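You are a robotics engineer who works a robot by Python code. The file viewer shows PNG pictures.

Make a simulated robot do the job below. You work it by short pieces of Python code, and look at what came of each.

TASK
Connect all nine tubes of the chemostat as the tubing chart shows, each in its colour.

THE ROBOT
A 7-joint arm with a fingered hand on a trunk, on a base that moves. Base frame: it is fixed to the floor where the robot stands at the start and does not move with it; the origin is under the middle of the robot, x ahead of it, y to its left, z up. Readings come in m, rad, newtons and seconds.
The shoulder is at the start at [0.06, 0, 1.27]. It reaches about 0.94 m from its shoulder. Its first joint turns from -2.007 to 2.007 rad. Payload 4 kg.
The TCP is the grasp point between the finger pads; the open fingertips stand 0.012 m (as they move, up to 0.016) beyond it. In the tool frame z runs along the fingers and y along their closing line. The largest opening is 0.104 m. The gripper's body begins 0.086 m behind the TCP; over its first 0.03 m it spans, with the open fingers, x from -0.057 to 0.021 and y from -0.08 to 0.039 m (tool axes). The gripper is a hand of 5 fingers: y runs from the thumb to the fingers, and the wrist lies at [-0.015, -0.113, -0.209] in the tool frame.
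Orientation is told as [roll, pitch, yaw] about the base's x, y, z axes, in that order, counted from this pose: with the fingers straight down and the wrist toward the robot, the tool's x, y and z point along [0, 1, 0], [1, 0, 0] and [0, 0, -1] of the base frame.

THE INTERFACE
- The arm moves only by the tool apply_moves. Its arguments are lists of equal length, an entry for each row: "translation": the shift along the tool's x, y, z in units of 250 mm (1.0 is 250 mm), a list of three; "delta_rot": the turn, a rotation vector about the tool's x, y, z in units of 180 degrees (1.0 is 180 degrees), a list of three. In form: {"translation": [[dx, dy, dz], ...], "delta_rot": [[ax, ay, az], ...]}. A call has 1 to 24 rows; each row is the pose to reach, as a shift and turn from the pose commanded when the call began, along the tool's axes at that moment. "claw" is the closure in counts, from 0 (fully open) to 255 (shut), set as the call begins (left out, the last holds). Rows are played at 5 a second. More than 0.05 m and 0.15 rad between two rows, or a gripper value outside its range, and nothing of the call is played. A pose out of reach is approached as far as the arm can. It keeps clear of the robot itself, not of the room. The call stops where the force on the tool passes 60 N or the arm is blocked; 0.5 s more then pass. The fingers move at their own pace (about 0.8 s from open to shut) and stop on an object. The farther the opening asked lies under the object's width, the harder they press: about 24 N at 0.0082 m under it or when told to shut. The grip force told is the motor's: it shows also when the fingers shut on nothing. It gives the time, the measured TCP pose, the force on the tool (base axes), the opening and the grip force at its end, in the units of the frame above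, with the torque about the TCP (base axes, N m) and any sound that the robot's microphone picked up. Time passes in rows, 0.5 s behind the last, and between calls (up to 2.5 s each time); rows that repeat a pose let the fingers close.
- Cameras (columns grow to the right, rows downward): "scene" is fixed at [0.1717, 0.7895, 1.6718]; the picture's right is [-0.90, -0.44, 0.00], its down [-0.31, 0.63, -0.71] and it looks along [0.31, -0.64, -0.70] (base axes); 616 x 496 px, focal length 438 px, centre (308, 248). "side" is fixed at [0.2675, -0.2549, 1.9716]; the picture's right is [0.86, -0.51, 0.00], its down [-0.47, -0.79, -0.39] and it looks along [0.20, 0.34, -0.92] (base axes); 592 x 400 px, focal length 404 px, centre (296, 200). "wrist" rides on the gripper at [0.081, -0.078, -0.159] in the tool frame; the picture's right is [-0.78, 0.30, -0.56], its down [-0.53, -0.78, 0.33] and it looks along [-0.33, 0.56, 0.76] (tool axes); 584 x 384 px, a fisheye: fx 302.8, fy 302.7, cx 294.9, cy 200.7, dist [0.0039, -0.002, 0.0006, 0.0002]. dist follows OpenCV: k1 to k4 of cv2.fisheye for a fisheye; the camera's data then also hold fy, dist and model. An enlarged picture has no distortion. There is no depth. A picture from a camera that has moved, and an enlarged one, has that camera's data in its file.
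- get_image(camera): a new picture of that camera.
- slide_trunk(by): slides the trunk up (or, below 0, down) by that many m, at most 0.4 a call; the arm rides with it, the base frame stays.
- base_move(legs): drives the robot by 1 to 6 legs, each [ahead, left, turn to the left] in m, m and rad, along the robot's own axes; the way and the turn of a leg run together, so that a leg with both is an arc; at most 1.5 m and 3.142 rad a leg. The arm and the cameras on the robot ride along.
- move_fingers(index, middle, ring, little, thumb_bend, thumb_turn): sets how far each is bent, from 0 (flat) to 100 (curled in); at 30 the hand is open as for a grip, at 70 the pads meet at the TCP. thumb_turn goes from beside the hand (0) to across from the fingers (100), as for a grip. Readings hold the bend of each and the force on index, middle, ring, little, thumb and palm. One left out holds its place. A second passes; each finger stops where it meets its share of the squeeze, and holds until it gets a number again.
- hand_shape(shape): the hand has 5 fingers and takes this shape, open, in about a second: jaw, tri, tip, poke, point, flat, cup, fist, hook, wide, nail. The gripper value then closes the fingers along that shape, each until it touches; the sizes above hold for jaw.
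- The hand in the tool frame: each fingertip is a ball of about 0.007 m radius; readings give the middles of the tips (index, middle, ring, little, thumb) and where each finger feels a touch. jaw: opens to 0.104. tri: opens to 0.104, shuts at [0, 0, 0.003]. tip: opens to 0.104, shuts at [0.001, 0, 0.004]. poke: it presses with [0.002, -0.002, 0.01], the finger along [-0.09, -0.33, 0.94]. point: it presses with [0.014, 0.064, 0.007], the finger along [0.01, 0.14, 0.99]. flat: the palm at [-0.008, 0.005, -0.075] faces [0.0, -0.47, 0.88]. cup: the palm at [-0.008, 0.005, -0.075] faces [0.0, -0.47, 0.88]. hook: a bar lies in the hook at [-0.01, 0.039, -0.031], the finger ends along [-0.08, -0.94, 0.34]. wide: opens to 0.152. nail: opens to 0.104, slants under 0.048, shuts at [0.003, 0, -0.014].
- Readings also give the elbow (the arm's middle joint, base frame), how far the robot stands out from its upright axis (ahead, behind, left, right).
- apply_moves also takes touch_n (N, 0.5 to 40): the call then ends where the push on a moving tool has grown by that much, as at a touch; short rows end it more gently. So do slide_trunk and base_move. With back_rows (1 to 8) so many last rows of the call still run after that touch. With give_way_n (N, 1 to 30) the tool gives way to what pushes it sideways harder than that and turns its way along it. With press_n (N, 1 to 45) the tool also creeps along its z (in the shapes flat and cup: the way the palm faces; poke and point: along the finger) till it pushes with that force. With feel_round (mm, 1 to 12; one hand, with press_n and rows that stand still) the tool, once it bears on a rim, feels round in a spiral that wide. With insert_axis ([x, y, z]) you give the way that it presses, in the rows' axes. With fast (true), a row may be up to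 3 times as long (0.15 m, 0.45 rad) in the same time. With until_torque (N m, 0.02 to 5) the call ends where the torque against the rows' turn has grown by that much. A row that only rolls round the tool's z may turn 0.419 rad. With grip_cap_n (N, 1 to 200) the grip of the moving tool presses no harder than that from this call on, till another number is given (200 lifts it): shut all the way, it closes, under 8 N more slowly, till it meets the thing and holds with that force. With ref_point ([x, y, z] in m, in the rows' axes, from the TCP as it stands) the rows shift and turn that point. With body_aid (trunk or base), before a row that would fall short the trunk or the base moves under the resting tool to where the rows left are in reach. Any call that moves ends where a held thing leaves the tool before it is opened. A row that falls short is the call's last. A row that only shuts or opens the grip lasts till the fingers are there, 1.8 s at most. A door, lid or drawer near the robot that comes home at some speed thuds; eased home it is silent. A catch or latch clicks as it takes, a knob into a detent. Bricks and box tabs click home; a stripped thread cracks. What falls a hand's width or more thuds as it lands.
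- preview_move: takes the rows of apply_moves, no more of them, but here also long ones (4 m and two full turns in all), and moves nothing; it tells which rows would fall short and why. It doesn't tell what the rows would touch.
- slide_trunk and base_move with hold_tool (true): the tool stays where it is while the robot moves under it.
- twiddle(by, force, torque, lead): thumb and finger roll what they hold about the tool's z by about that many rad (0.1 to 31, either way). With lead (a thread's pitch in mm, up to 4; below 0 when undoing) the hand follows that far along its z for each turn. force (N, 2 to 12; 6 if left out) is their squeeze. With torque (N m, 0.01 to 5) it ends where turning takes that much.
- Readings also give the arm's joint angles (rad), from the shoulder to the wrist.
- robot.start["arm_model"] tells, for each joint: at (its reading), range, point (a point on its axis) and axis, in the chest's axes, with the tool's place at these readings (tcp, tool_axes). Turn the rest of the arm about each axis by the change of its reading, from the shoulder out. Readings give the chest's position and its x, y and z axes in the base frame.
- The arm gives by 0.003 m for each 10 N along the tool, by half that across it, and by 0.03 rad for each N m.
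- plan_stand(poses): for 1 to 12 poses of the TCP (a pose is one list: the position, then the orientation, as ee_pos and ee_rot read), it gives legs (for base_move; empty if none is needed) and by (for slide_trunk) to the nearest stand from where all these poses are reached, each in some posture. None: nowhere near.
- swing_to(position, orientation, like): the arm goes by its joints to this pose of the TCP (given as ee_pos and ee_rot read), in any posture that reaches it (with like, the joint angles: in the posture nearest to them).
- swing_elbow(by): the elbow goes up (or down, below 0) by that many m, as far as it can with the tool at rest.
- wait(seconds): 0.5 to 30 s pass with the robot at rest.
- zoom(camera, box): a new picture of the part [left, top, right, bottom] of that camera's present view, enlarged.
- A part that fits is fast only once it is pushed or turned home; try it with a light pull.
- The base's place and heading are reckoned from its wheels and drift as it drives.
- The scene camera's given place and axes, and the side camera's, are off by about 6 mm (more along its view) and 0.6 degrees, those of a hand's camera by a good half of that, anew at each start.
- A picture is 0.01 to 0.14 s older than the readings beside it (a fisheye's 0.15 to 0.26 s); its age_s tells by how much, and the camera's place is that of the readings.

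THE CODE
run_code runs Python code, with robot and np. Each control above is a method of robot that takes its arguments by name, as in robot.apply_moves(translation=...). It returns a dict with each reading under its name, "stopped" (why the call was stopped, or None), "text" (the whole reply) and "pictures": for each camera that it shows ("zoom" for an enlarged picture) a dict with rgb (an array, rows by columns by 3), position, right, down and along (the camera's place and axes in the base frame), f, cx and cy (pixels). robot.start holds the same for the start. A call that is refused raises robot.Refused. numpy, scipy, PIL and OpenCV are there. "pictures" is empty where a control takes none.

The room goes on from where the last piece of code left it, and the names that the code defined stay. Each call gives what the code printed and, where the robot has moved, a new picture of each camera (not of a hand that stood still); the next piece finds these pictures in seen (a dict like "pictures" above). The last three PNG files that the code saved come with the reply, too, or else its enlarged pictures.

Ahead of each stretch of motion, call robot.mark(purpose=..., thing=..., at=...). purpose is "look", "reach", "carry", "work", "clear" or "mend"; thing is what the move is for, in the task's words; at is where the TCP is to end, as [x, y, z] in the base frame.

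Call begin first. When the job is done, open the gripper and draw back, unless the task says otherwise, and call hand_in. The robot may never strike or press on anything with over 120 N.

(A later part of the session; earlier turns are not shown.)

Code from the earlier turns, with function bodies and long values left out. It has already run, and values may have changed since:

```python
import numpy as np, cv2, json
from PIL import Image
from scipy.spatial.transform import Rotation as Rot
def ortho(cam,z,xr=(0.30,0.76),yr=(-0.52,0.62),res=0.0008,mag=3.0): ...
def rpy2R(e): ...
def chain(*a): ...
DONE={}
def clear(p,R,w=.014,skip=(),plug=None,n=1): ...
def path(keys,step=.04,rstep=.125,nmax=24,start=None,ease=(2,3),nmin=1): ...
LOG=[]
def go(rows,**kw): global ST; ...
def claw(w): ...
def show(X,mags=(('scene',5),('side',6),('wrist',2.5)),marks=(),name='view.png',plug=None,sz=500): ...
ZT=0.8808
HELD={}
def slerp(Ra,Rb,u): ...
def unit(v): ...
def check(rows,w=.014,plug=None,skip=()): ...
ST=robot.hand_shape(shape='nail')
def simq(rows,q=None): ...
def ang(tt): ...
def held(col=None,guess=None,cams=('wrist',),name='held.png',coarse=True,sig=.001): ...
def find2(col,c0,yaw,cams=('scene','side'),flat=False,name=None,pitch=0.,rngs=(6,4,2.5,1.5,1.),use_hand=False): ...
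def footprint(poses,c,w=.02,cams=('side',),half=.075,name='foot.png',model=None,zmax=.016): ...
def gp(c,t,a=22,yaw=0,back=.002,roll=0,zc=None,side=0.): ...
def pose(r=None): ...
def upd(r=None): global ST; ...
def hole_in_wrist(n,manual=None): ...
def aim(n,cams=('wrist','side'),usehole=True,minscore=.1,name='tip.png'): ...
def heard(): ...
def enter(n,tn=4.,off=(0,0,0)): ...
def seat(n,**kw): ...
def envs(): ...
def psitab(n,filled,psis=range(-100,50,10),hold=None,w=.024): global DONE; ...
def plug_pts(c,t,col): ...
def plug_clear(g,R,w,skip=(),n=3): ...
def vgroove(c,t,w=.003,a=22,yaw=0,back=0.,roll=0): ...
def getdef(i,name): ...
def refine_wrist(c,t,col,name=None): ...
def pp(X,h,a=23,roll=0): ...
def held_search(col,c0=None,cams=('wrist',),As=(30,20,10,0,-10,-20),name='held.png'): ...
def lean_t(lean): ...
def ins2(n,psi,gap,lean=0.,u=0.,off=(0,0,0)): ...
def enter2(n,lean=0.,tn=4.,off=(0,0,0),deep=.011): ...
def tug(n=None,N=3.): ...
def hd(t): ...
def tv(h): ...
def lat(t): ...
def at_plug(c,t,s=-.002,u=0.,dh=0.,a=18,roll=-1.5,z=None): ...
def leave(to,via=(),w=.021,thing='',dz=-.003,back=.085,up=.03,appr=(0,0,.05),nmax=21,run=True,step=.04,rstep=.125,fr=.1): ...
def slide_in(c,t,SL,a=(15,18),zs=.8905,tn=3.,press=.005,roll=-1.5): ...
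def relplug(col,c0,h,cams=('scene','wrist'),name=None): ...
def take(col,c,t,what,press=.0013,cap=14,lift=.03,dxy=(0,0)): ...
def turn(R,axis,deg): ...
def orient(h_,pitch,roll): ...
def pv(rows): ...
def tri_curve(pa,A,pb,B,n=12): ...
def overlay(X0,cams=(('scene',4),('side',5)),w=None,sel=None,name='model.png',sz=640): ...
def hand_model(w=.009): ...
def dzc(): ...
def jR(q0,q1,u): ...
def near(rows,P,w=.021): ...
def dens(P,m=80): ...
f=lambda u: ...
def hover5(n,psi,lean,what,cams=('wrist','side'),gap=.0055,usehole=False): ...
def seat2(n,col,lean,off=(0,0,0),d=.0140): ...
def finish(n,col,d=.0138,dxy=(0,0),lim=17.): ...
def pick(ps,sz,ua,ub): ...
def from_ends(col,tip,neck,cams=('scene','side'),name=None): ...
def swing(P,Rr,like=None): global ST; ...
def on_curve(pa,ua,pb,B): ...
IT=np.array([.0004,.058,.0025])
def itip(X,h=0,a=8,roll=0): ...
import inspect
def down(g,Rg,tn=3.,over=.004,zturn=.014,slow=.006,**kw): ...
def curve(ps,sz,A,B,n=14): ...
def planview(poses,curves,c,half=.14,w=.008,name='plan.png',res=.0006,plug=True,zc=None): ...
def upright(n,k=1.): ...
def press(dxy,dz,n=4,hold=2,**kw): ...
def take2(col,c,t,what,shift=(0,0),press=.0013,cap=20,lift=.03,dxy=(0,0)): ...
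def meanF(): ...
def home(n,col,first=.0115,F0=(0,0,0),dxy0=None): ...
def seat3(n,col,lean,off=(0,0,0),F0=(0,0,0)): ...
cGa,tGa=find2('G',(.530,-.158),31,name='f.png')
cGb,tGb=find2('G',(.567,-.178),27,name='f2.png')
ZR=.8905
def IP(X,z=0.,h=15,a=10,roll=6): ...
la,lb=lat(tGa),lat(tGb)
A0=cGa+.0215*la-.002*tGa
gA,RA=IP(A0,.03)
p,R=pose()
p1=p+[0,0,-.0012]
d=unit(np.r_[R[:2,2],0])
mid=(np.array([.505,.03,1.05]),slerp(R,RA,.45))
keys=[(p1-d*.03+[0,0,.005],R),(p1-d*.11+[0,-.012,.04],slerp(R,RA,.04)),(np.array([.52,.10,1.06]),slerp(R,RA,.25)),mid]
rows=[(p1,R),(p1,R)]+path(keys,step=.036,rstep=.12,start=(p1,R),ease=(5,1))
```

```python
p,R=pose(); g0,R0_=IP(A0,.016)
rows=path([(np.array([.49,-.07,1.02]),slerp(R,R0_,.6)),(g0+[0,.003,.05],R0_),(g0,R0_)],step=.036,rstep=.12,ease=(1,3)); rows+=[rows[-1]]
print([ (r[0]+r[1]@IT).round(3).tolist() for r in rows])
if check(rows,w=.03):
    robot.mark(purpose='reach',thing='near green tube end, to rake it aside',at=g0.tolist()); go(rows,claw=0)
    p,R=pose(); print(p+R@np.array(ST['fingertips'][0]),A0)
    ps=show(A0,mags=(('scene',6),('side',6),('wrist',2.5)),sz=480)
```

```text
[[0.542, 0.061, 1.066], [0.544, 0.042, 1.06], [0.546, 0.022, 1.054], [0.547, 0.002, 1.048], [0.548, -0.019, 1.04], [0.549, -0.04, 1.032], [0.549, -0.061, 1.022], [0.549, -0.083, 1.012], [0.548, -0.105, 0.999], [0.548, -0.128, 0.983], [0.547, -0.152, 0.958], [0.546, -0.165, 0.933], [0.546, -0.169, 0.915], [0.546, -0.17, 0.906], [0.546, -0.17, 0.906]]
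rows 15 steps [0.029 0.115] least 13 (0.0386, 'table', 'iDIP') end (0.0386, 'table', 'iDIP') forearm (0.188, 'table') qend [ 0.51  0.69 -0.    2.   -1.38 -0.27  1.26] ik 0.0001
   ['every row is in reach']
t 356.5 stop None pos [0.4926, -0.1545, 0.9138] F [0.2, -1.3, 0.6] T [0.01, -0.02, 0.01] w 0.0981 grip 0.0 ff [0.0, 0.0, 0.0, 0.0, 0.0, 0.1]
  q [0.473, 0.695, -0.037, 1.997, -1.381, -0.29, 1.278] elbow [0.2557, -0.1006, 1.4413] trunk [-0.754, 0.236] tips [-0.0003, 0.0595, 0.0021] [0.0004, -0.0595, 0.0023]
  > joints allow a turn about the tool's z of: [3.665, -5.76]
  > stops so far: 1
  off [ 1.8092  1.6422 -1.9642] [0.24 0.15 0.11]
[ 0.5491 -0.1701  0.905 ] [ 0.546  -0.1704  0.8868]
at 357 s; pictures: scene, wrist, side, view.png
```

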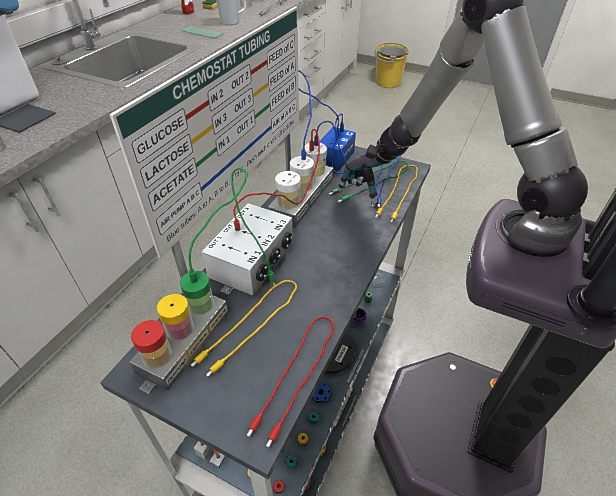

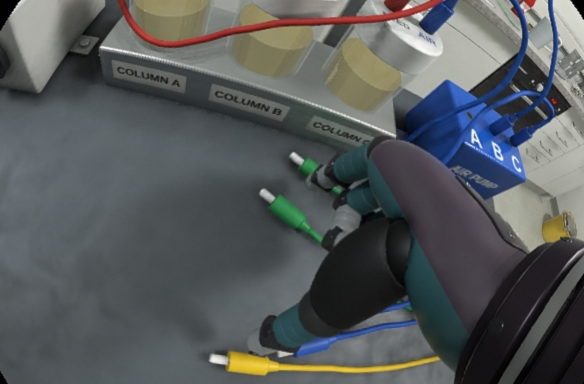

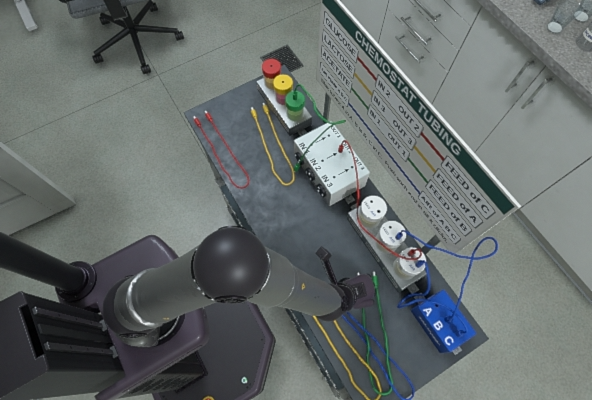

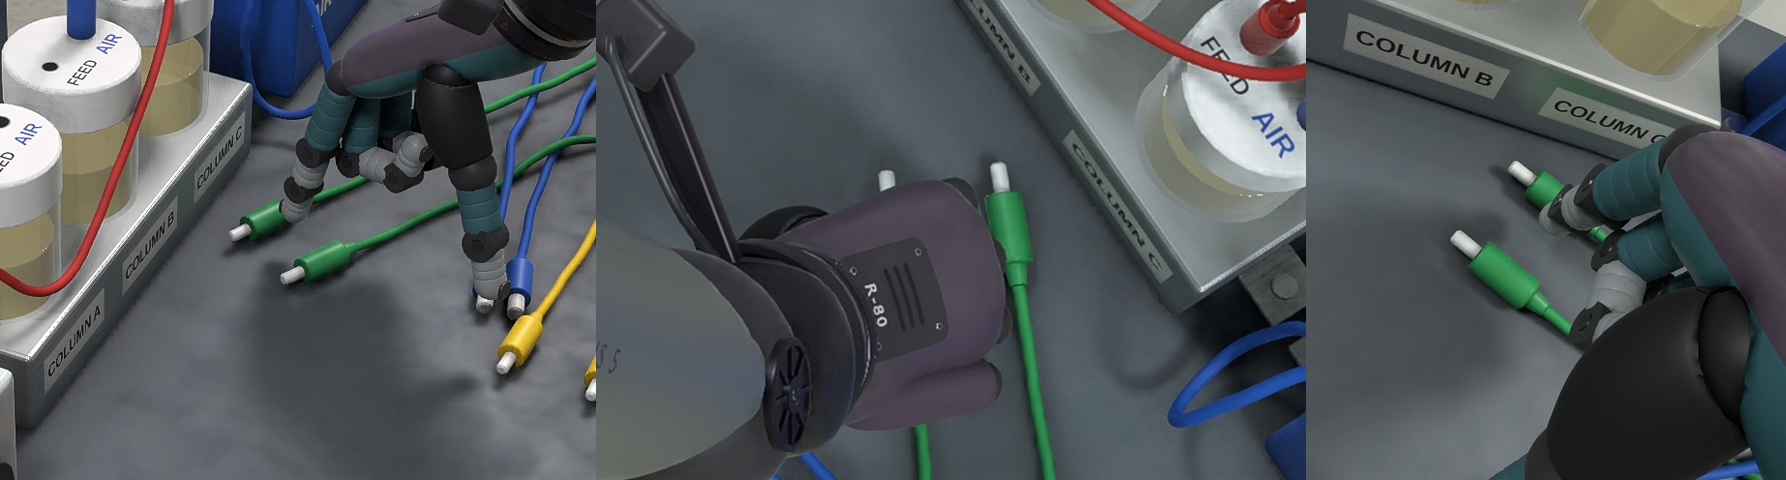

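```python
IT=np.array([0,.059,.0022])
kw=dict(h=15,a=14,roll=8.5)
B0=cGb+.0185*lb-.002*tGb
S1=[A0-la*s+tGa*(-.04*s) for s in(.004,.014,.026,.038,.050,.058)]
S2=[B0-lb*s for s in(.003,.011,.020,.028,.033)]
rows=[IP(A0,.009,h=15,a=12,roll=7.2),IP(A0,.003,**kw)]+[IP(x,0,**kw) for x in S1]
e=S1[-1]; rows+=[IP(e+(B0-e)*u,z,**kw) for u,z in((.1,.006),(.33,.019),(.62,.025),(.88,.023),(1,.014),(1,.005))]+[IP(x,0,**kw) for x in S2]
e=S2[-1]; rows+=[IP(e+lb*.003,.006,**kw),IP(e+lb*.004,.018,**kw),IP(e+lb*.004,.026,**kw)]
qs,_=simq(rows); print(qs[::2].round(2)); print(B0,S1[-1],S2[-1]); print([round((r[0]+r[1]@np.array([0,-.0595,.0023]))[2]-.007-ZT,3) for r in rows[:8]])
if check(rows,w=.05):
    robot.mark(purpose='work',thing='rake the two green tube ends clear of the rack and of each other',at=rows[-1][0].tolist()); go(rows)
    ps=show(np.array([.51,-.16,.89]),mags=(('scene',6),('side',6),('wrist',2)),sz=480)
```

```text
[[ 0.5   0.71 -0.02  1.98 -1.47 -0.31  1.37]
 [ 0.52  0.74 -0.02  1.97 -1.53 -0.33  1.43]
 [ 0.53  0.71 -0.01  2.04 -1.41 -0.34  1.29]
 [ 0.52  0.68 -0.03  2.12 -1.28 -0.36  1.16]
 [ 0.54  0.67 -0.02  2.12 -1.33 -0.35  1.2 ]
 [ 0.53  0.68 -0.01  1.96 -1.74 -0.33  1.65]
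 [ 0.48  0.76 -0.06  1.82 -1.83 -0.37  1.78]
 [ 0.51  0.79 -0.03  1.83 -1.76 -0.34  1.69]
 [ 0.53  0.77  0.    1.88 -1.69 -0.32  1.59]
 [ 0.55  0.75  0.02  1.93 -1.62 -0.31  1.51]
 [ 0.52  0.71 -0.02  1.92 -1.74 -0.34  1.65]]
[ 0.5823 -0.1881  0.8875] [ 0.4936 -0.1454  0.8867] [ 0.5526 -0.1738  0.8875]
[np.float64(0.026), np.float64(0.023), np.float64(0.02), np.float64(0.02), np.float64(0.02), np.float64(0.02), np.float64(0.02), np.float64(0.02)]
rows 22 steps [0.029 0.042] least 13 (0.0089, 'rackC', 'iPIP') end (0.0381, 'colC', 'iPIP') forearm (0.152, 'colC') qend [ 0.5   0.69 -0.04  1.93 -1.77 -0.35  1.7 ] ik 0.0001
   ['every row is in reach']
t 361.5 stop None pos [0.4978, -0.1627, 0.9287] F [0.7, 0.6, 0.4] T [0.0, -0.01, -0.03] w 0.0981 grip 0.2 ff [0.0, 0.1, 0.1, 0.0, 0.1, 0.0]
  q [0.524, 0.688, -0.023, 1.932, -1.775, -0.347, 1.684] elbow [0.2527, -0.1094, 1.4472] trunk [-0.754, 0.236] tips [-0.0003, 0.0595, 0.0021] [0.0004, -0.0595, 0.0023]
  > joints allow a turn about the tool's z of: [0.698, -5.76]
  > stops so far: 1
  off [-2.4049 -1.8063 -0.1242] [0.11 0.   0.18]
at 361 s; pictures: scene, wrist, side, view.png
```

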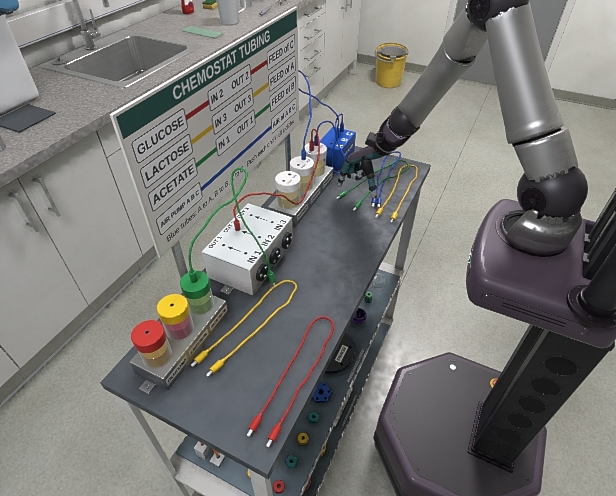

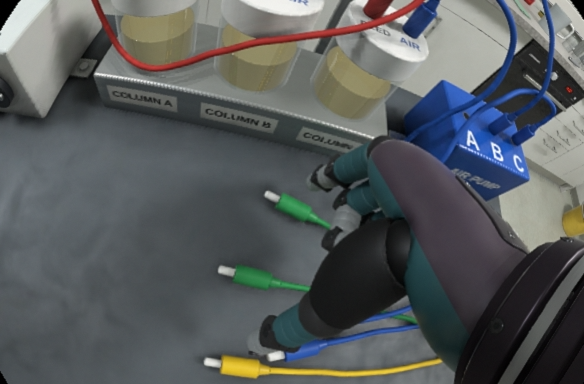

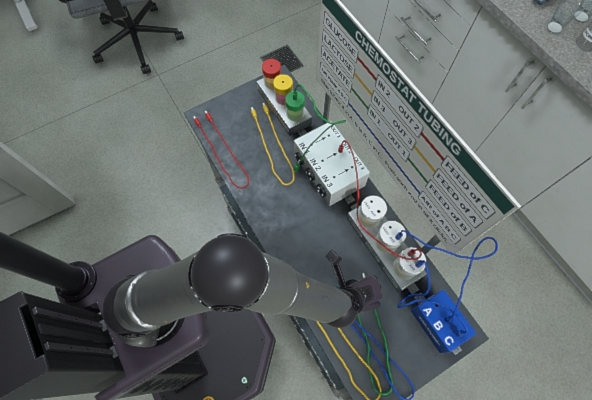

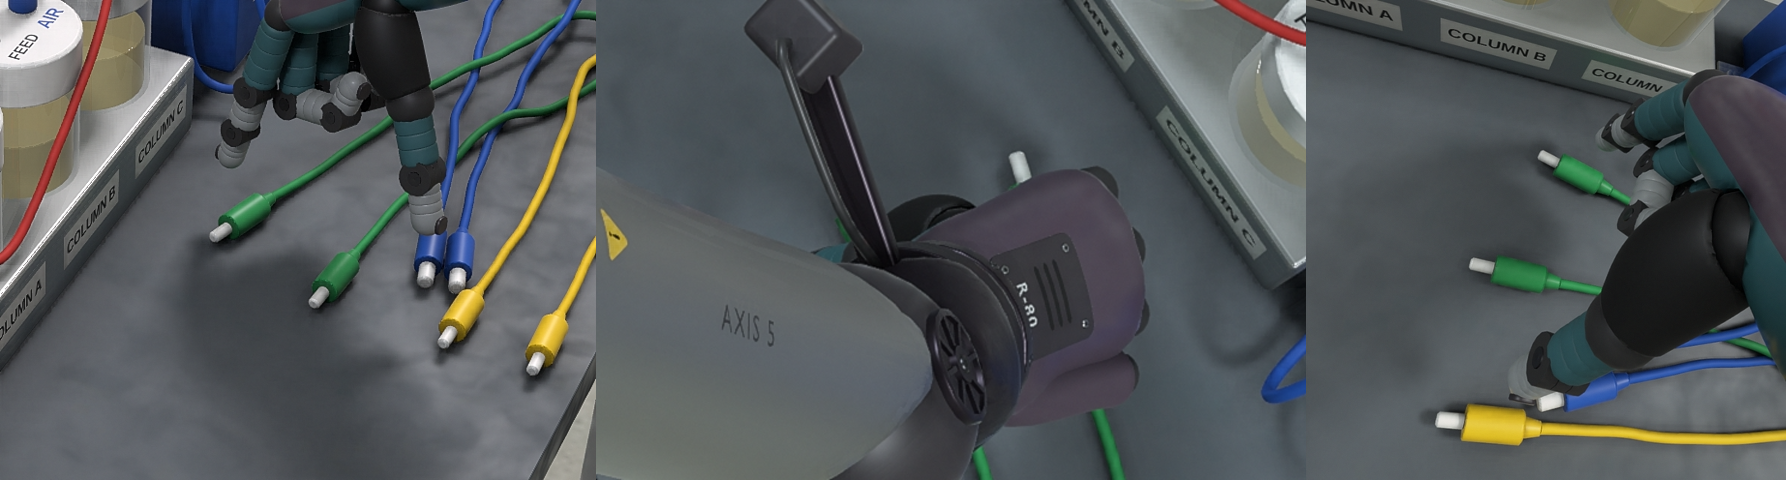

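```python
cGa,tGa=find2('G',(.488,-.147),5,cams=('scene','wrist'),name='f2.png',rngs=(10,6,4,2.5,1.5,1)); cGb,tGb=find2('G',(.541,-.168),15,cams=('scene','wrist'),name='f.png',rngs=(10,6,4,2.5,1.5,1))
print((cGb-cGa)@lat(tGb),(cGb-cGa)@tGb)
G=[]
for y in(0,-6,-12):
    g,Rg=gp(cGb,tGb,a=22,yaw=y,back=.002,roll=-1.5); print(y,clear(g,Rg,.021,skip=('table',))); G.append((g,Rg))
footprint(G,cGb-[.015,0,0],w=.021,cams=('scene',),half=.07)
```

```text
plug [ 0.4828 -0.1434  0.8879] yaw 4.6 pitch 0.7 inl 125 134
plug [ 0.5419 -0.1678  0.8887] yaw 16.8 pitch 0.1 inl 124 132
0.06360731191209476 -0.006315290807170662
0 (0.0067, 'rackC', 'iPIP')
-6 (0.0092, 'rackC', 'iPIP')
-12 (0.0121, 'rackC', 'iPIP')
at 361 s; pictures: f2.png, f.png, foot.png
```

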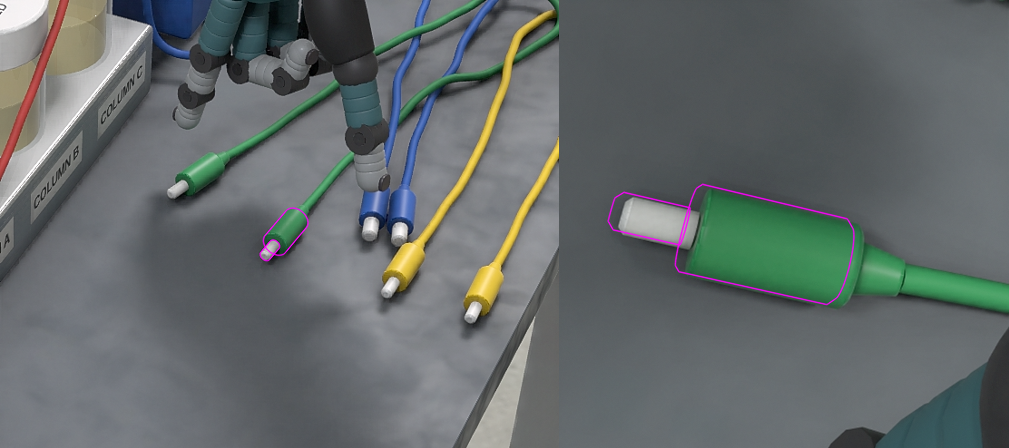

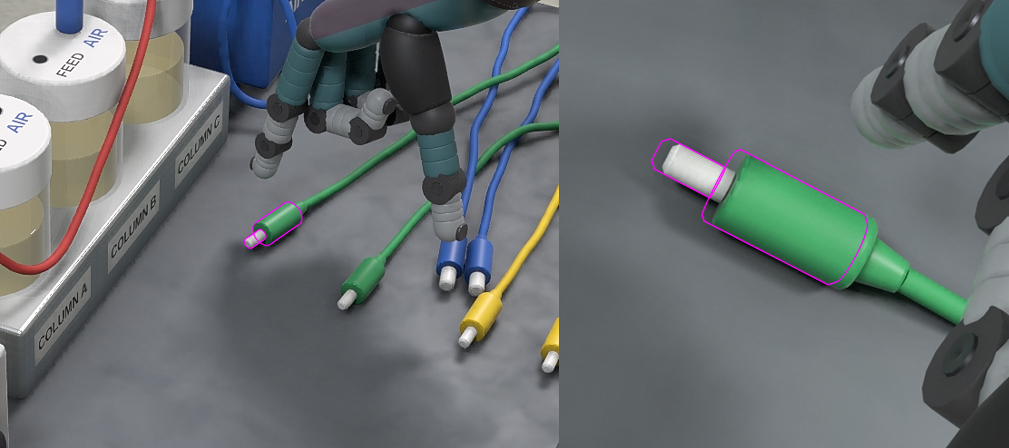

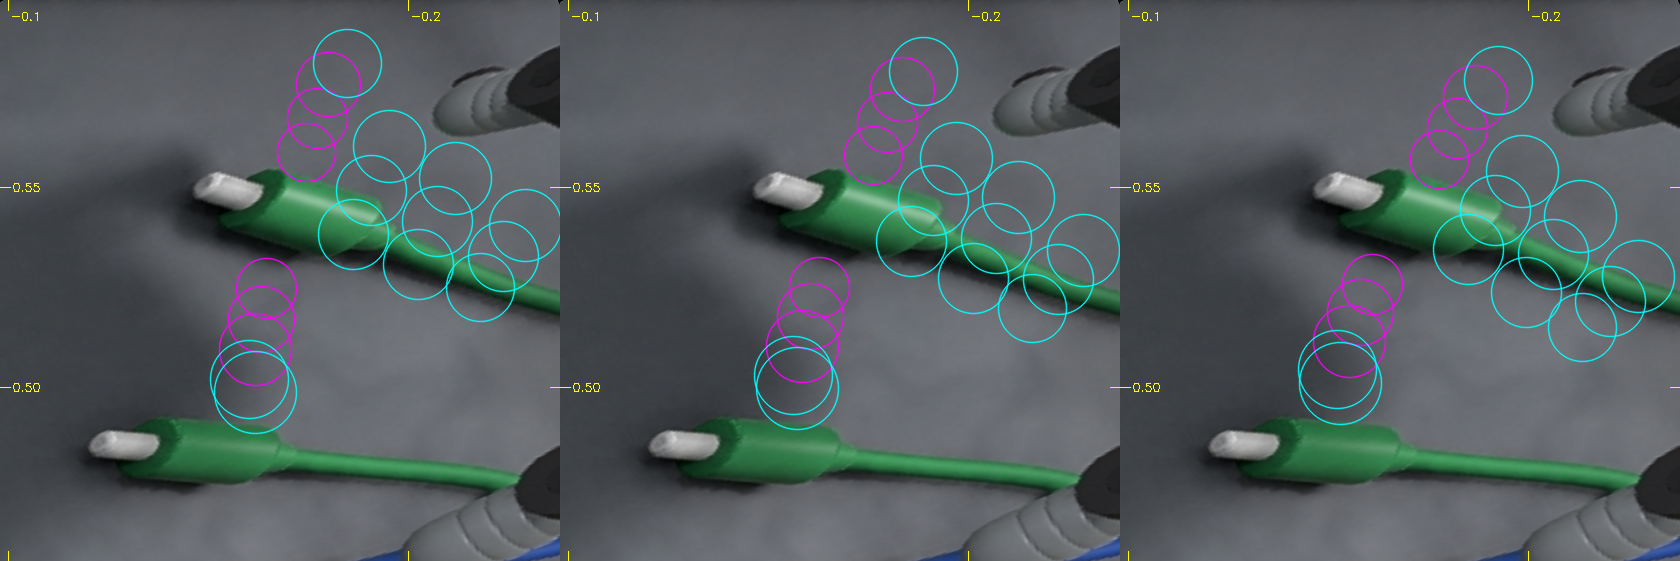

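```python
g,Rg=gp(cGb,tGb,a=22,yaw=-1,back=.003,roll=-1.5); hov=g+[0,0,.02]
p,R=pose(); rows=path([(np.r_[(.3*p+.7*g)[:2],p[2]-.004],slerp(R,Rg,.7)),(hov,Rg)],step=.016,rstep=.07,ease=(1,2),nmin=6); rows+=[rows[-1]]
qs,_=simq(rows); print(qs.round(2))
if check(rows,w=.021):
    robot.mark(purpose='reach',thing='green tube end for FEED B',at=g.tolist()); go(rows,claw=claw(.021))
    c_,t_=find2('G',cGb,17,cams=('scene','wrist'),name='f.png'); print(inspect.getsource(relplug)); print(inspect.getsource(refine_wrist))
```

```text
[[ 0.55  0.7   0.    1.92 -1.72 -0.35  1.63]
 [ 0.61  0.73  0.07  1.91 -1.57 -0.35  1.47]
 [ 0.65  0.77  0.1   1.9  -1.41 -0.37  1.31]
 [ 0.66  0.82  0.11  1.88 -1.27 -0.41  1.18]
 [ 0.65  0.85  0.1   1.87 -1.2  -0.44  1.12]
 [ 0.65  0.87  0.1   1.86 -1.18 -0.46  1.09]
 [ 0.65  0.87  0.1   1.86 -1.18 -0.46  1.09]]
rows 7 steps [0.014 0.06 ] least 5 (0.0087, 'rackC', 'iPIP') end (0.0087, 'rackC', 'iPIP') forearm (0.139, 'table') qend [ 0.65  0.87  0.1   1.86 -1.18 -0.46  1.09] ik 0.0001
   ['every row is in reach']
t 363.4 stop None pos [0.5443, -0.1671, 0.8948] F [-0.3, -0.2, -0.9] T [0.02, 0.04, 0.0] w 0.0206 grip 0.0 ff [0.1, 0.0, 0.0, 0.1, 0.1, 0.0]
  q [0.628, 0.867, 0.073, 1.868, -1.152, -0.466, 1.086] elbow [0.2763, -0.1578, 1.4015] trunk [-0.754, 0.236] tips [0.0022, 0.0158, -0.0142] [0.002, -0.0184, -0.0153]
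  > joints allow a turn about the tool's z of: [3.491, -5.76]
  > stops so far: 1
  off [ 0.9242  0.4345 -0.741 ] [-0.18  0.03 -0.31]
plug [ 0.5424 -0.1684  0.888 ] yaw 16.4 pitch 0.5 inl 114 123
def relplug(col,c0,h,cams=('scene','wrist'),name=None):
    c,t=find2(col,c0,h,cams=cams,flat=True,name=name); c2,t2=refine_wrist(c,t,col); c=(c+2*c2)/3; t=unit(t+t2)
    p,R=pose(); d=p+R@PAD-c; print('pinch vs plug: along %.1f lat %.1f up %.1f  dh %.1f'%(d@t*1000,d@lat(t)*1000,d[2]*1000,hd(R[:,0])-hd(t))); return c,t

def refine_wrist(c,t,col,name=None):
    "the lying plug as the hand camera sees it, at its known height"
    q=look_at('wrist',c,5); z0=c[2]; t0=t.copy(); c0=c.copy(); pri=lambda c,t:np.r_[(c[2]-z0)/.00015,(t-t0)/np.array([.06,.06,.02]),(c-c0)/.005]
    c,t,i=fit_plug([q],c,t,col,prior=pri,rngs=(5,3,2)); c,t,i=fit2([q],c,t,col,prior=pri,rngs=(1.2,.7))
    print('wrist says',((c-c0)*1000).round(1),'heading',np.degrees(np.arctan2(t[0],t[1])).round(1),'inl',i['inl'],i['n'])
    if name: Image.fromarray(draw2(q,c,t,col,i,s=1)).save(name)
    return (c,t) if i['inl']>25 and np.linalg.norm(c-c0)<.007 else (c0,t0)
at 363 s; pictures: scene, wrist, side, f.png
```

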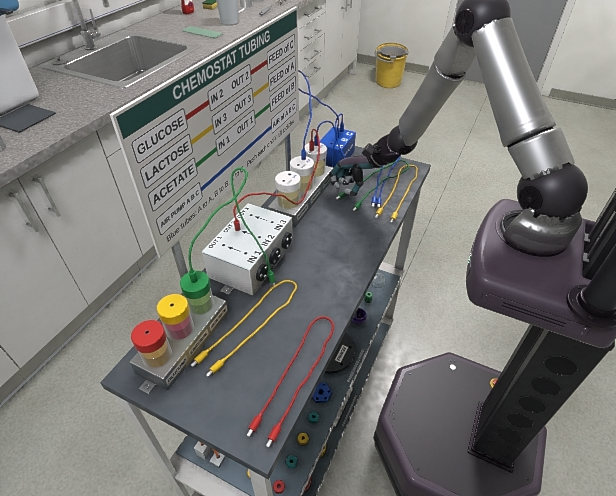

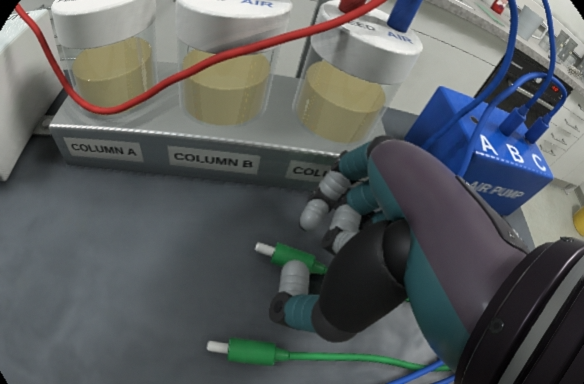

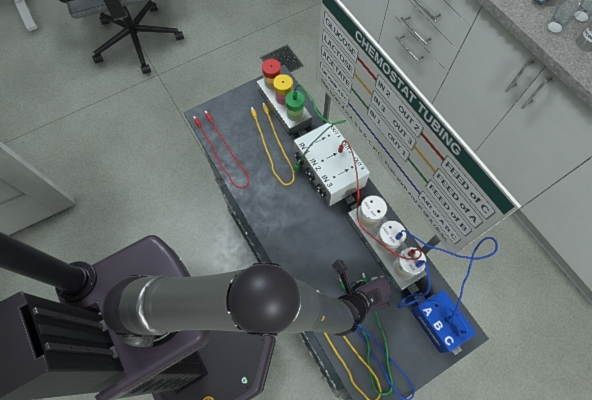

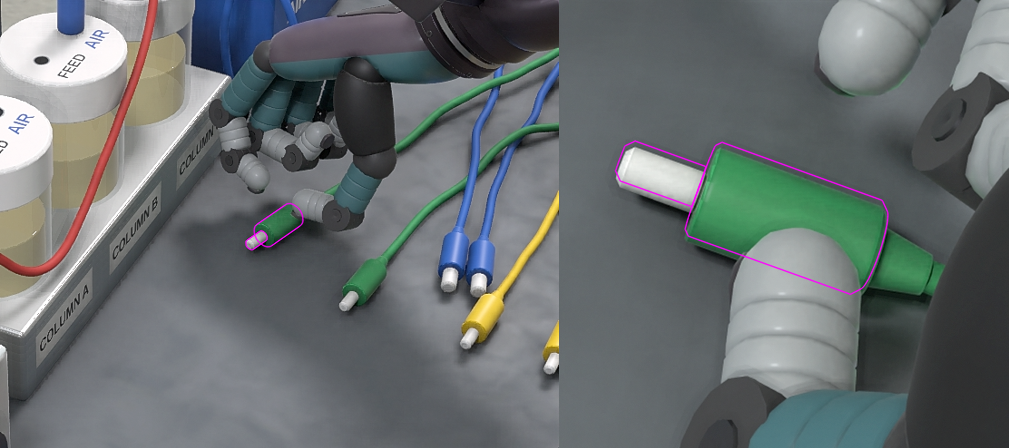

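```python
cGb,tGb=relplug('G',c_,16.5)
g,Rg=gp(cGb,tGb,a=22,yaw=0,back=.002,roll=-1.5,side=.0004)
r=down(g,Rg,zturn=.014); p,R=pose()
if p[2]<g[2]+.002 and max(ST['finger forces'][1:4])<.5: take2('G',cGb,tGb,'green tube end for FEED B',lift=.022,dxy=(-.003,.008))
```

```text
plug [ 0.5425 -0.1687  0.8879] yaw 16.4 pitch 0.4 inl 114 120
wrist says [-0.9  0.2 -0. ] heading 16.9 inl 69 71
pinch vs plug: along -2.3 lat 0.6 up 20.4  dh 0.8
t 365.9 stop stopped in row 9: the force on the tool changed by as much as was asked; the commanded pose now lies on the row's line, as far along as the tool got pos [0.5442, -0.1657, 0.8747] F [-0.1, -0.9, 1.2] T [0.02, 0.01, -0.03] w 0.0209 grip 0.0 ff [0.0, 0.1, 0.1, 0.1, 1.0, 0.1]
  q [0.627, 0.922, 0.068, 1.841, -1.145, -0.487, 1.047] elbow [0.285, -0.1638, 1.3881] trunk [-0.754, 0.236] tips [0.0034, 0.0178, -0.0138] [0.0024, -0.0179, -0.0154]
  > touch: [-, -, -, -, [-0.0021, -0.0197, -0.0065]]
  > joints allow a turn about the tool's z of: [3.665, -5.585]
  > stops so far: 1
  > stopped in row 9: the force on the tool changed by as much as was asked; the commanded pose now lies on the row's line, as far along as the tool got
  off [0.3067 1.4647 4.332 ] [-0.01  0.13  0.01]
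t 367.4 stop None pos [0.5442, -0.1663, 0.8721] F [0.0, -0.6, 1.9] T [0.01, 0.02, -0.01] w 0.0088 grip 11.8 ff [7.8, 0.0, 0.1, 0.0, 9.6, 0.1]
  q [0.627, 0.927, 0.066, 1.84, -1.143, -0.489, 1.044] elbow [0.2882, -0.1652, 1.3859] trunk [-0.754, 0.236] tips [0.0038, 0.0099, -0.0139] [0.0035, -0.013, -0.0158]
  > mean force: [-0.15, 0.16, 2.36]
  > touch: [[0.0038, 0.0058, -0.0152], -, -, -, [0.0017, -0.0084, -0.0139]]
  > joints allow a turn about the tool's z of: [3.665, -5.585]
  > stops so far: 1
  off [-0.2806 -0.4704 -1.3089] [ 0.    0.06 -0.04]
t 369.0 stop None pos [0.5416, -0.1594, 0.8939] F [0.1, 0.3, -0.2] T [-0.01, 0.0, 0.02] w 0.0082 grip 9.3 ff [7.3, 0.1, 0.0, 0.0, 7.2, 0.0]
  q [0.625, 0.862, 0.08, 1.881, -1.162, -0.469, 1.077] elbow [0.2758, -0.1526, 1.4013] trunk [-0.754, 0.236] tips [0.0023, 0.0102, -0.014] [0.0035, -0.013, -0.0158]
  > touch: [[0.0049, 0.0063, -0.0149], -, -, -, [0.0037, -0.0071, -0.0153]]
  > joints allow a turn about the tool's z of: [3.665, -5.76]
  > stops so far: 1
  off [ 0.6121 -0.6191 -0.9246] [-0.02  0.01 -0.01]
held [  3.   -1.2 -13.7] a,side (np.float64(21.0), np.float64(-0.3)) pinch at 0.1 miss [ 0.4  0.3 -1.2] inl 71 72 shift [[-0.0, 0.0]] | world tip [ 0.5465 -0.1369  0.908 ] tilt [16. 55.]
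at 369 s; pictures: scene, wrist, side, held.png
```

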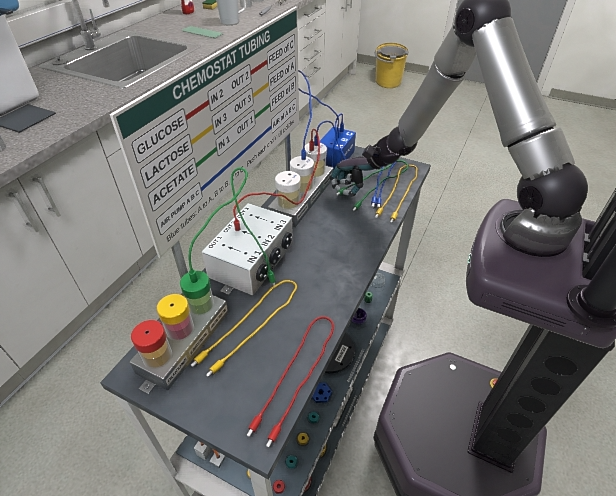

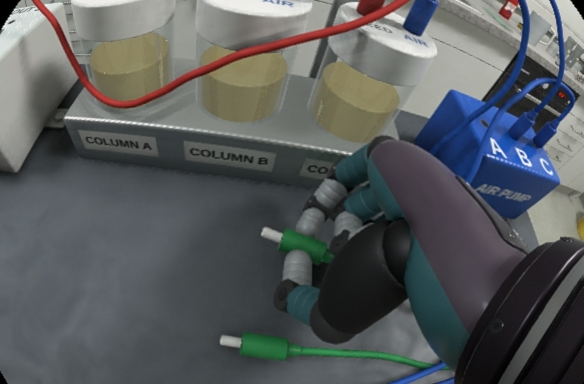

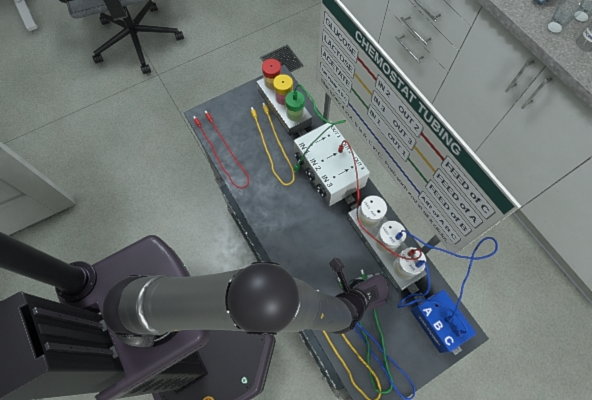

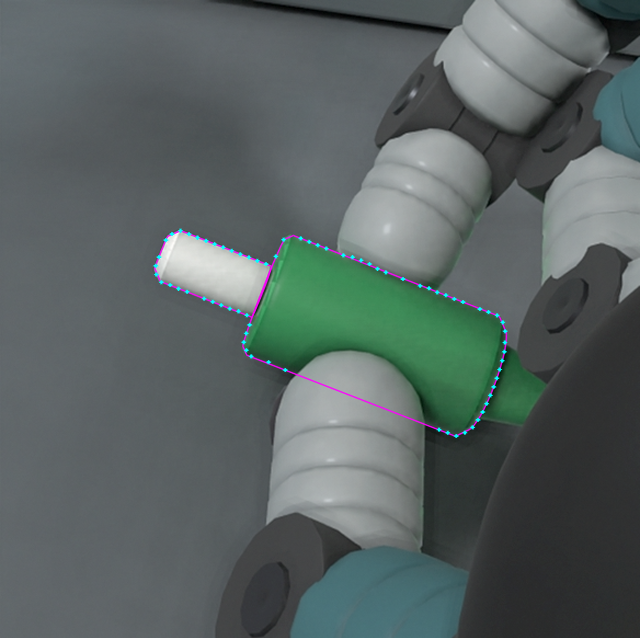

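```python
p,R=pose(); pl=(HELD['c'],HELD['t']); Rq=Rot.from_rotvec([0,0,np.radians(17)]).as_matrix()@R
e=np.array([.495,.05,.925])
rows=path([(np.array([.525,-.08,.91]),slerp(R,Rq,.5)),(e,Rq)],step=.018,rstep=.1,ease=(3,3)); rows+=[rows[-1]]
if check(rows,w=.008,plug=pl):
    robot.mark(purpose='carry',thing='green tube end for FEED B, drawn out of the crossed tubes',at=e.tolist()); go(rows)
    o1=ortho('side',ZT+.004,xr=(.33,.66),yr=(-.45,.12),res=.0007,mag=3); o2=ortho('scene',ZT+.004,xr=(.33,.66),yr=(-.45,.12),res=.0007,mag=4)
    Image.fromarray(np.hstack([o1,o2])).save('o.png')
```

```text
rows 17 steps [0.017 0.027] least 0 (0.0147, 'rackC', 'iPIP') end (0.0398, 'pump', 'iPIP') forearm (0.14, 'table') qend [ 0.26  0.68  0.13  2.17 -0.8  -0.48  0.79] ik 0.0001
   ['every row is in reach']
t 372.7 stop None pos [0.4942, 0.0504, 0.9271] F [0.4, -0.3, -0.1] T [0.0, 0.0, 0.02] w 0.008 grip 9.3 ff [6.6, 0.1, 0.0, 0.0, 6.5, 0.0]
  q [0.264, 0.677, 0.141, 2.18, -0.784, -0.487, 0.77] elbow [0.2731, -0.0582, 1.4477] trunk [-0.754, 0.236] tips [0.005, 0.0098, -0.0141] [0.0035, -0.013, -0.0158]
  > touch: [[0.0046, 0.0058, -0.0156], -, -, -, [0.0025, -0.0071, -0.015]]
  > joints allow a turn about the tool's z of: [3.84, -5.76]
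  > stops so far: 1
  off [-0.6992  0.3069  1.8179] [ 0.04 -0.29  0.1 ]
at 373 s; pictures: scene, wrist, side, o.png
```

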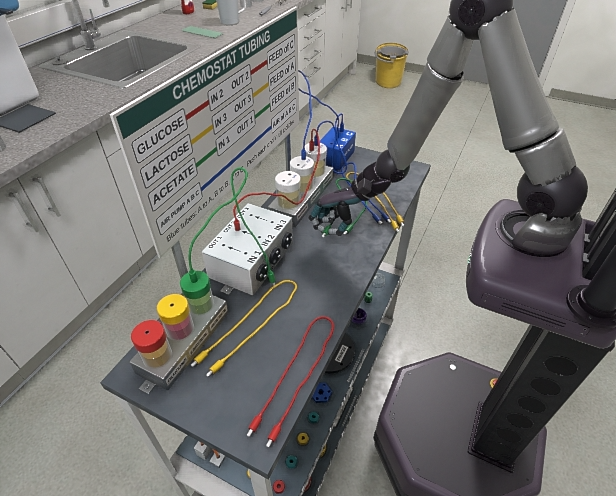

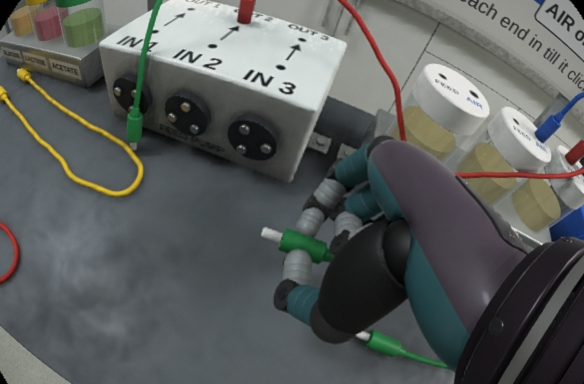

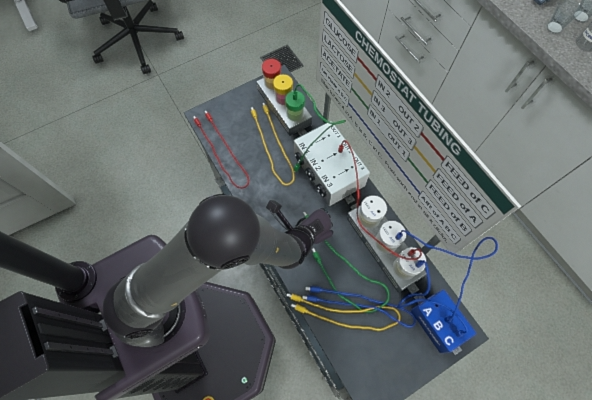

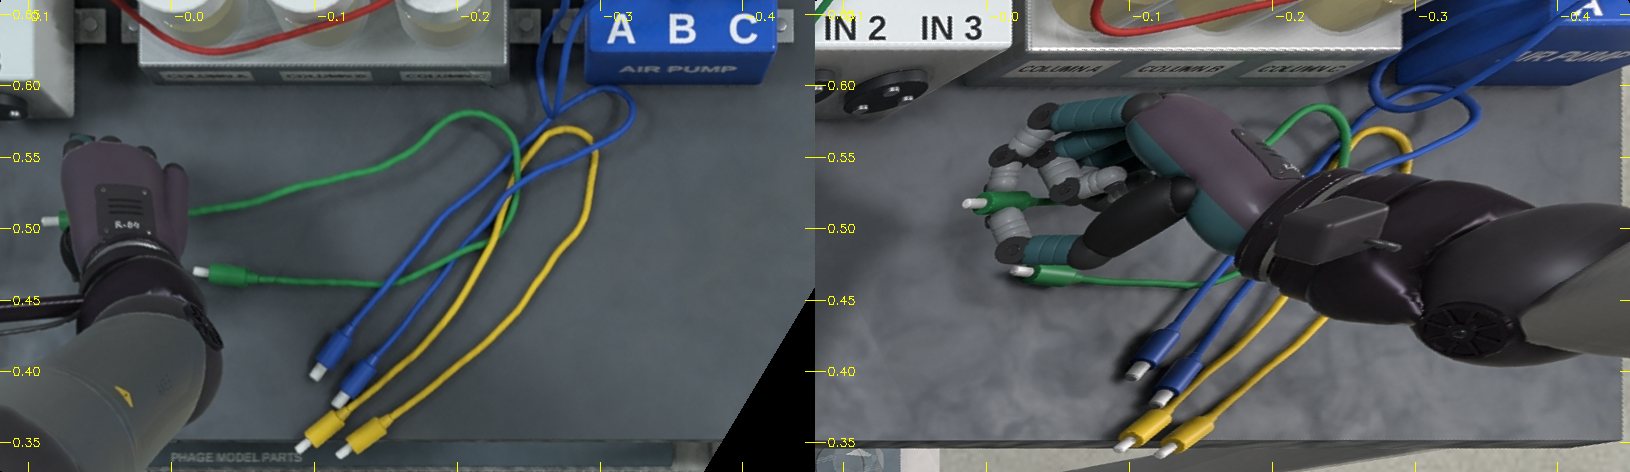

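```python
o1=ortho('side',ZT+.005,xr=(.33,.62),yr=(-.35,.02),res=.0003,mag=6)
Image.fromarray(o1).save('o.png')
psitab('FB',list(DONE),psis=range(-90,0,10))
```

```text
FB ['PC', 'AC', 'FC', 'ACE', 'AB', 'PB', 'OUT2'] -90:7 -80:11 -70:15 -60:14 -50:11 -40:7 -30:4 -20:0(plugAB/ttip) -10:-4(plugAB/ttip)
at 373 s; pictures: o.png
```

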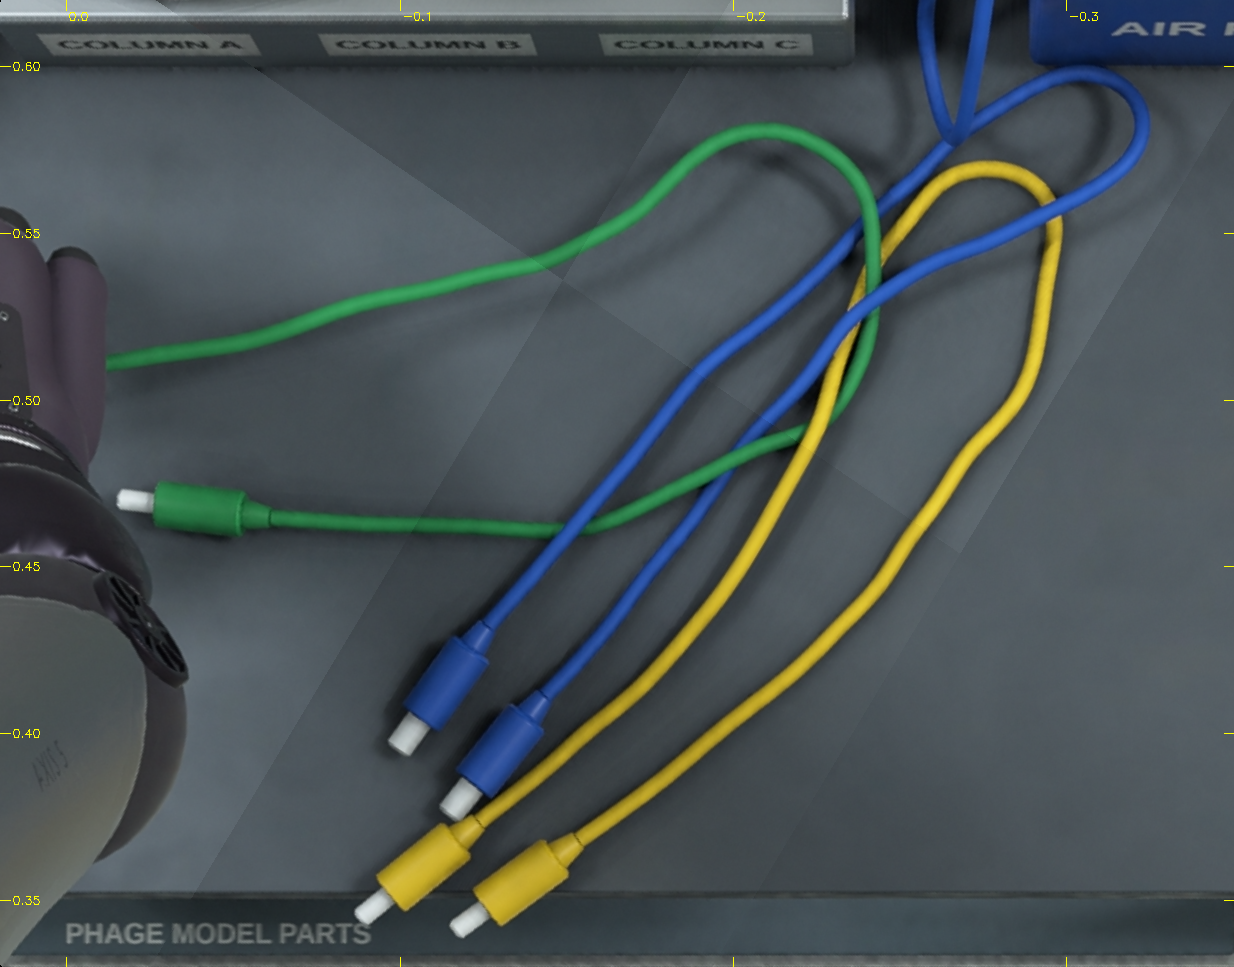

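```python
held('G',name=None)
p,R=pose(); h,Rh=ins2('FB',-60,.013,3); pl=(HELD['c'],HELD['t'])
print(h,np.degrees(Rot.from_matrix(Rh@R.T).magnitude()))
ps=show(np.array([.62,0,1.0]),mags=(('scene',3),('side',3)),sz=560)
d=np.array([np.cos(np.radians(-60)),np.sin(np.radians(-60)),0])
keys=[(np.array([.497,.045,.99]),slerp(R,Rh,.15)),(np.array([.55,-.005,1.075]),slerp(R,Rh,.7)),(h-d*.05+[-.012,0,.018],Rh),(h,Rh)]
rows=path(keys,step=.028,rstep=.11,ease=(2,4)); rows+=[rows[-1]]
ok=check(rows,w=.008,plug=pl); qs,_=simq(rows); print(qs[::3].round(2)); print([clear(*r,.008,plug=pl) for r in rows])
```

```text
held [  3.1  -1.2 -13.9] a,side (np.float64(24.9), np.float64(1.0)) pinch at -0.1 miss [ 0.5  0.4 -1.1] inl 53 68 shift [[-0.0, 0.0]] | world tip [0.4929 0.0729 0.9396] tilt [ 0.6 57.2]
[ 0.6544 -0.1076  1.0391] 88.22671532713919
rows 20 steps [0.028 0.108] least 18 (0.013, 'colB', 'ptip') end (0.013, 'colB', 'ptip') forearm (0.143, 'colA') qend [-0.78  1.08 -1.09  1.9  -0.19 -0.51 -0.17] ik 0.0001
   ['every row is in reach']
[[ 0.25  0.64  0.14  2.19 -0.78 -0.46  0.76]
 [ 0.04  0.42  0.01  2.2  -0.65 -0.25  0.58]
 [-0.47  0.36 -0.45  2.17 -0.39 -0.15  0.21]
 [-0.91  0.49 -0.92  2.13 -0.25 -0.16 -0.02]
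 [-1.02  0.75 -1.11  2.08 -0.21 -0.3  -0.12]
 [-0.88  1.03 -1.12  1.97 -0.17 -0.48 -0.17]
 [-0.78  1.08 -1.09  1.9  -0.19 -0.51 -0.17]]
[(0.0398, 'pump', 'iPIP'), (0.0418, 'pump', 'iPIP'), (0.0504, 'pump', 'iDIP'), (0.0582, 'pump', 'iDIP'), (0.0667, 'pump', 'iDIP'), (0.0756, 'pump', 'iDIP'), (0.0822, 'colA', 'iDIP'), (0.0814, 'colA', 'iDIP'), (0.0804, 'colA', 'iDIP'), (0.0787, 'colA', 'iDIP'), (0.0758, 'colA', 'iDIP'), (0.0684, 'colA', 'ptip'), (0.0552, 'colA', 'ptip'), (0.0401, 'colA', 'ptip'), (0.0298, 'colA', 'ptip'), (0.0244, 'colB', 'ptip'), (0.0179, 'colB', 'ptip'), (0.0147, 'colB', 'ptip'), (0.013, 'colB', 'ptip'), (0.013, 'colB', 'ptip')]
at 373 s; pictures: scene, wrist, side, view.png
```

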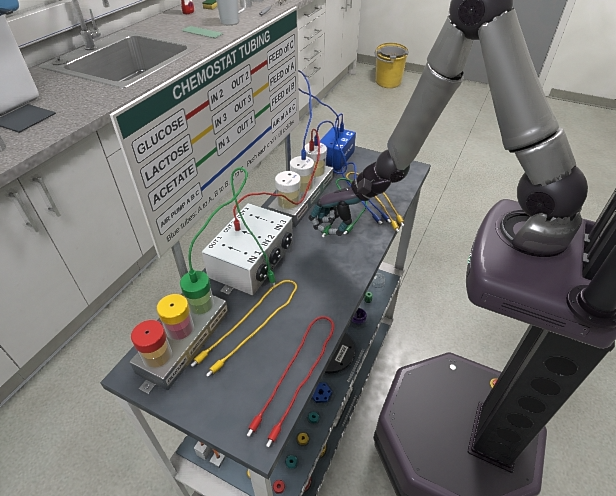

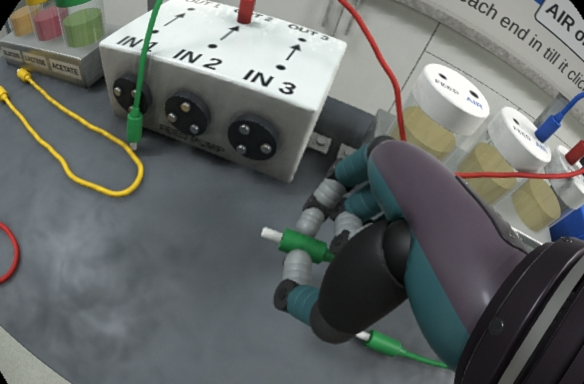

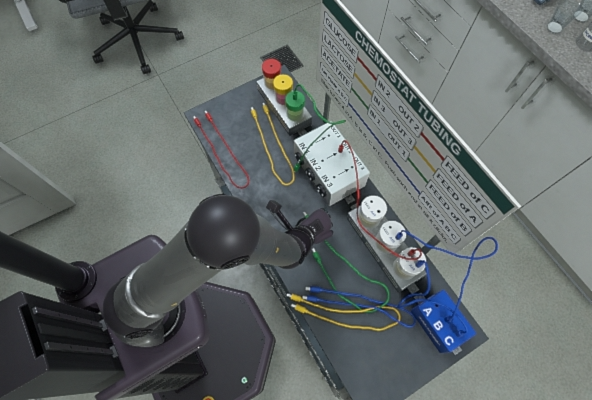

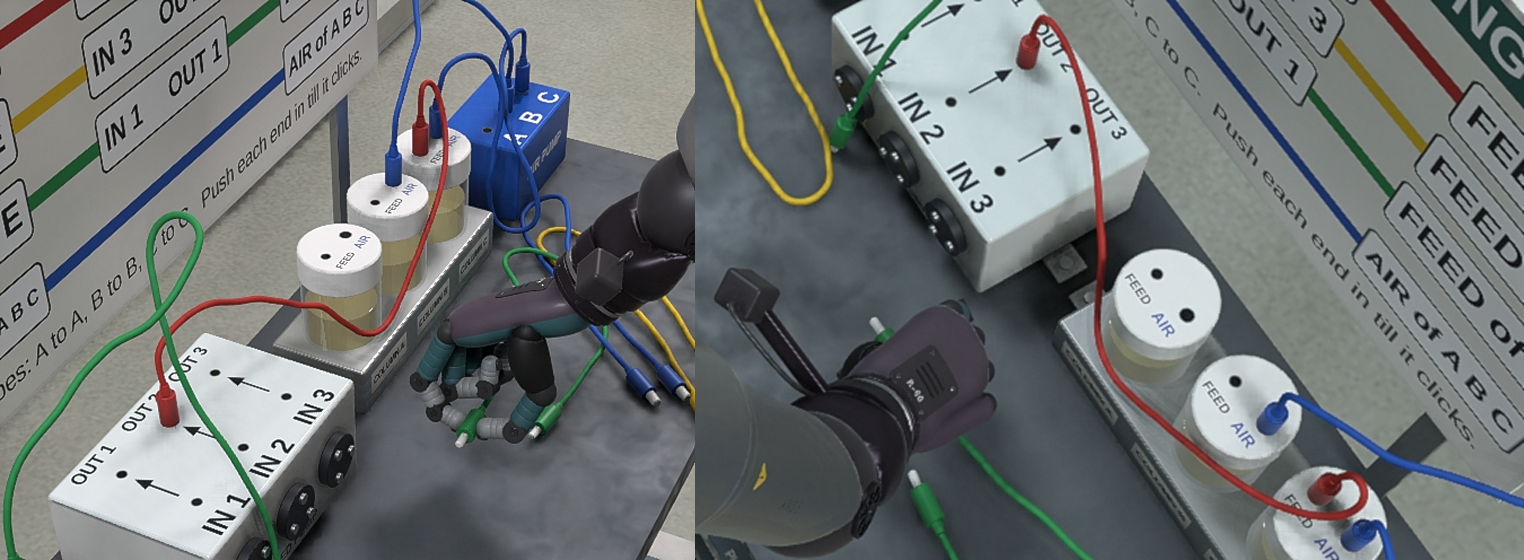

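```python
h,Rh=ins2('FB',-55,.013,1); Rm=ins2('FB',-8,.013,-4)[1]; d=np.array([np.cos(np.radians(-55)),np.sin(np.radians(-55)),0])
keys=[(np.array([.50,.045,.975]),slerp(R,Rm,.45)),(np.array([.55,.0,1.06]),slerp(Rm,Rh,.12)),(h-d*.05+[-.012,0,.02],slerp(Rm,Rh,.9)),(h,Rh)]
rows=path(keys,step=.028,rstep=.115,ease=(2,4)); rows+=[rows[-1]]
ok=check(rows,w=.008,plug=pl); qs,_=simq(rows); print(qs[::2].round(2)); print([clear(*r,.008,plug=pl) for r in rows])
```

```text
rows 25 steps [0.027 0.12 ] least 23 (0.013, 'colB', 'ptip') end (0.013, 'colB', 'ptip') forearm (0.145, 'colA') qend [-0.34  0.74 -0.5   1.93  0.14 -0.62 -1.03] ik 0.0001
Traceback (most recent call last):
  File "code195", line 4, in <module>
    ok=check(rows,w=.008,plug=pl); qs,_=simq(rows); print(qs[::2].round(2)); print([clear(*r,.008,plug=pl) for r in rows])
  File "code45", line 13, in check
    t=robot.preview_move(**rel(rows))['text']; print('  ',[l for l in t.split('\n') if not l.startswith('fingertips')]); return t.startswith('every row')
      ~~~~~~~~~~~~~~~~~~^^^^^^^^^^^^^
Refused: translation must be a list of 1 to 24 entries
at 373 s; pictures: none, as the robot has not moved
```

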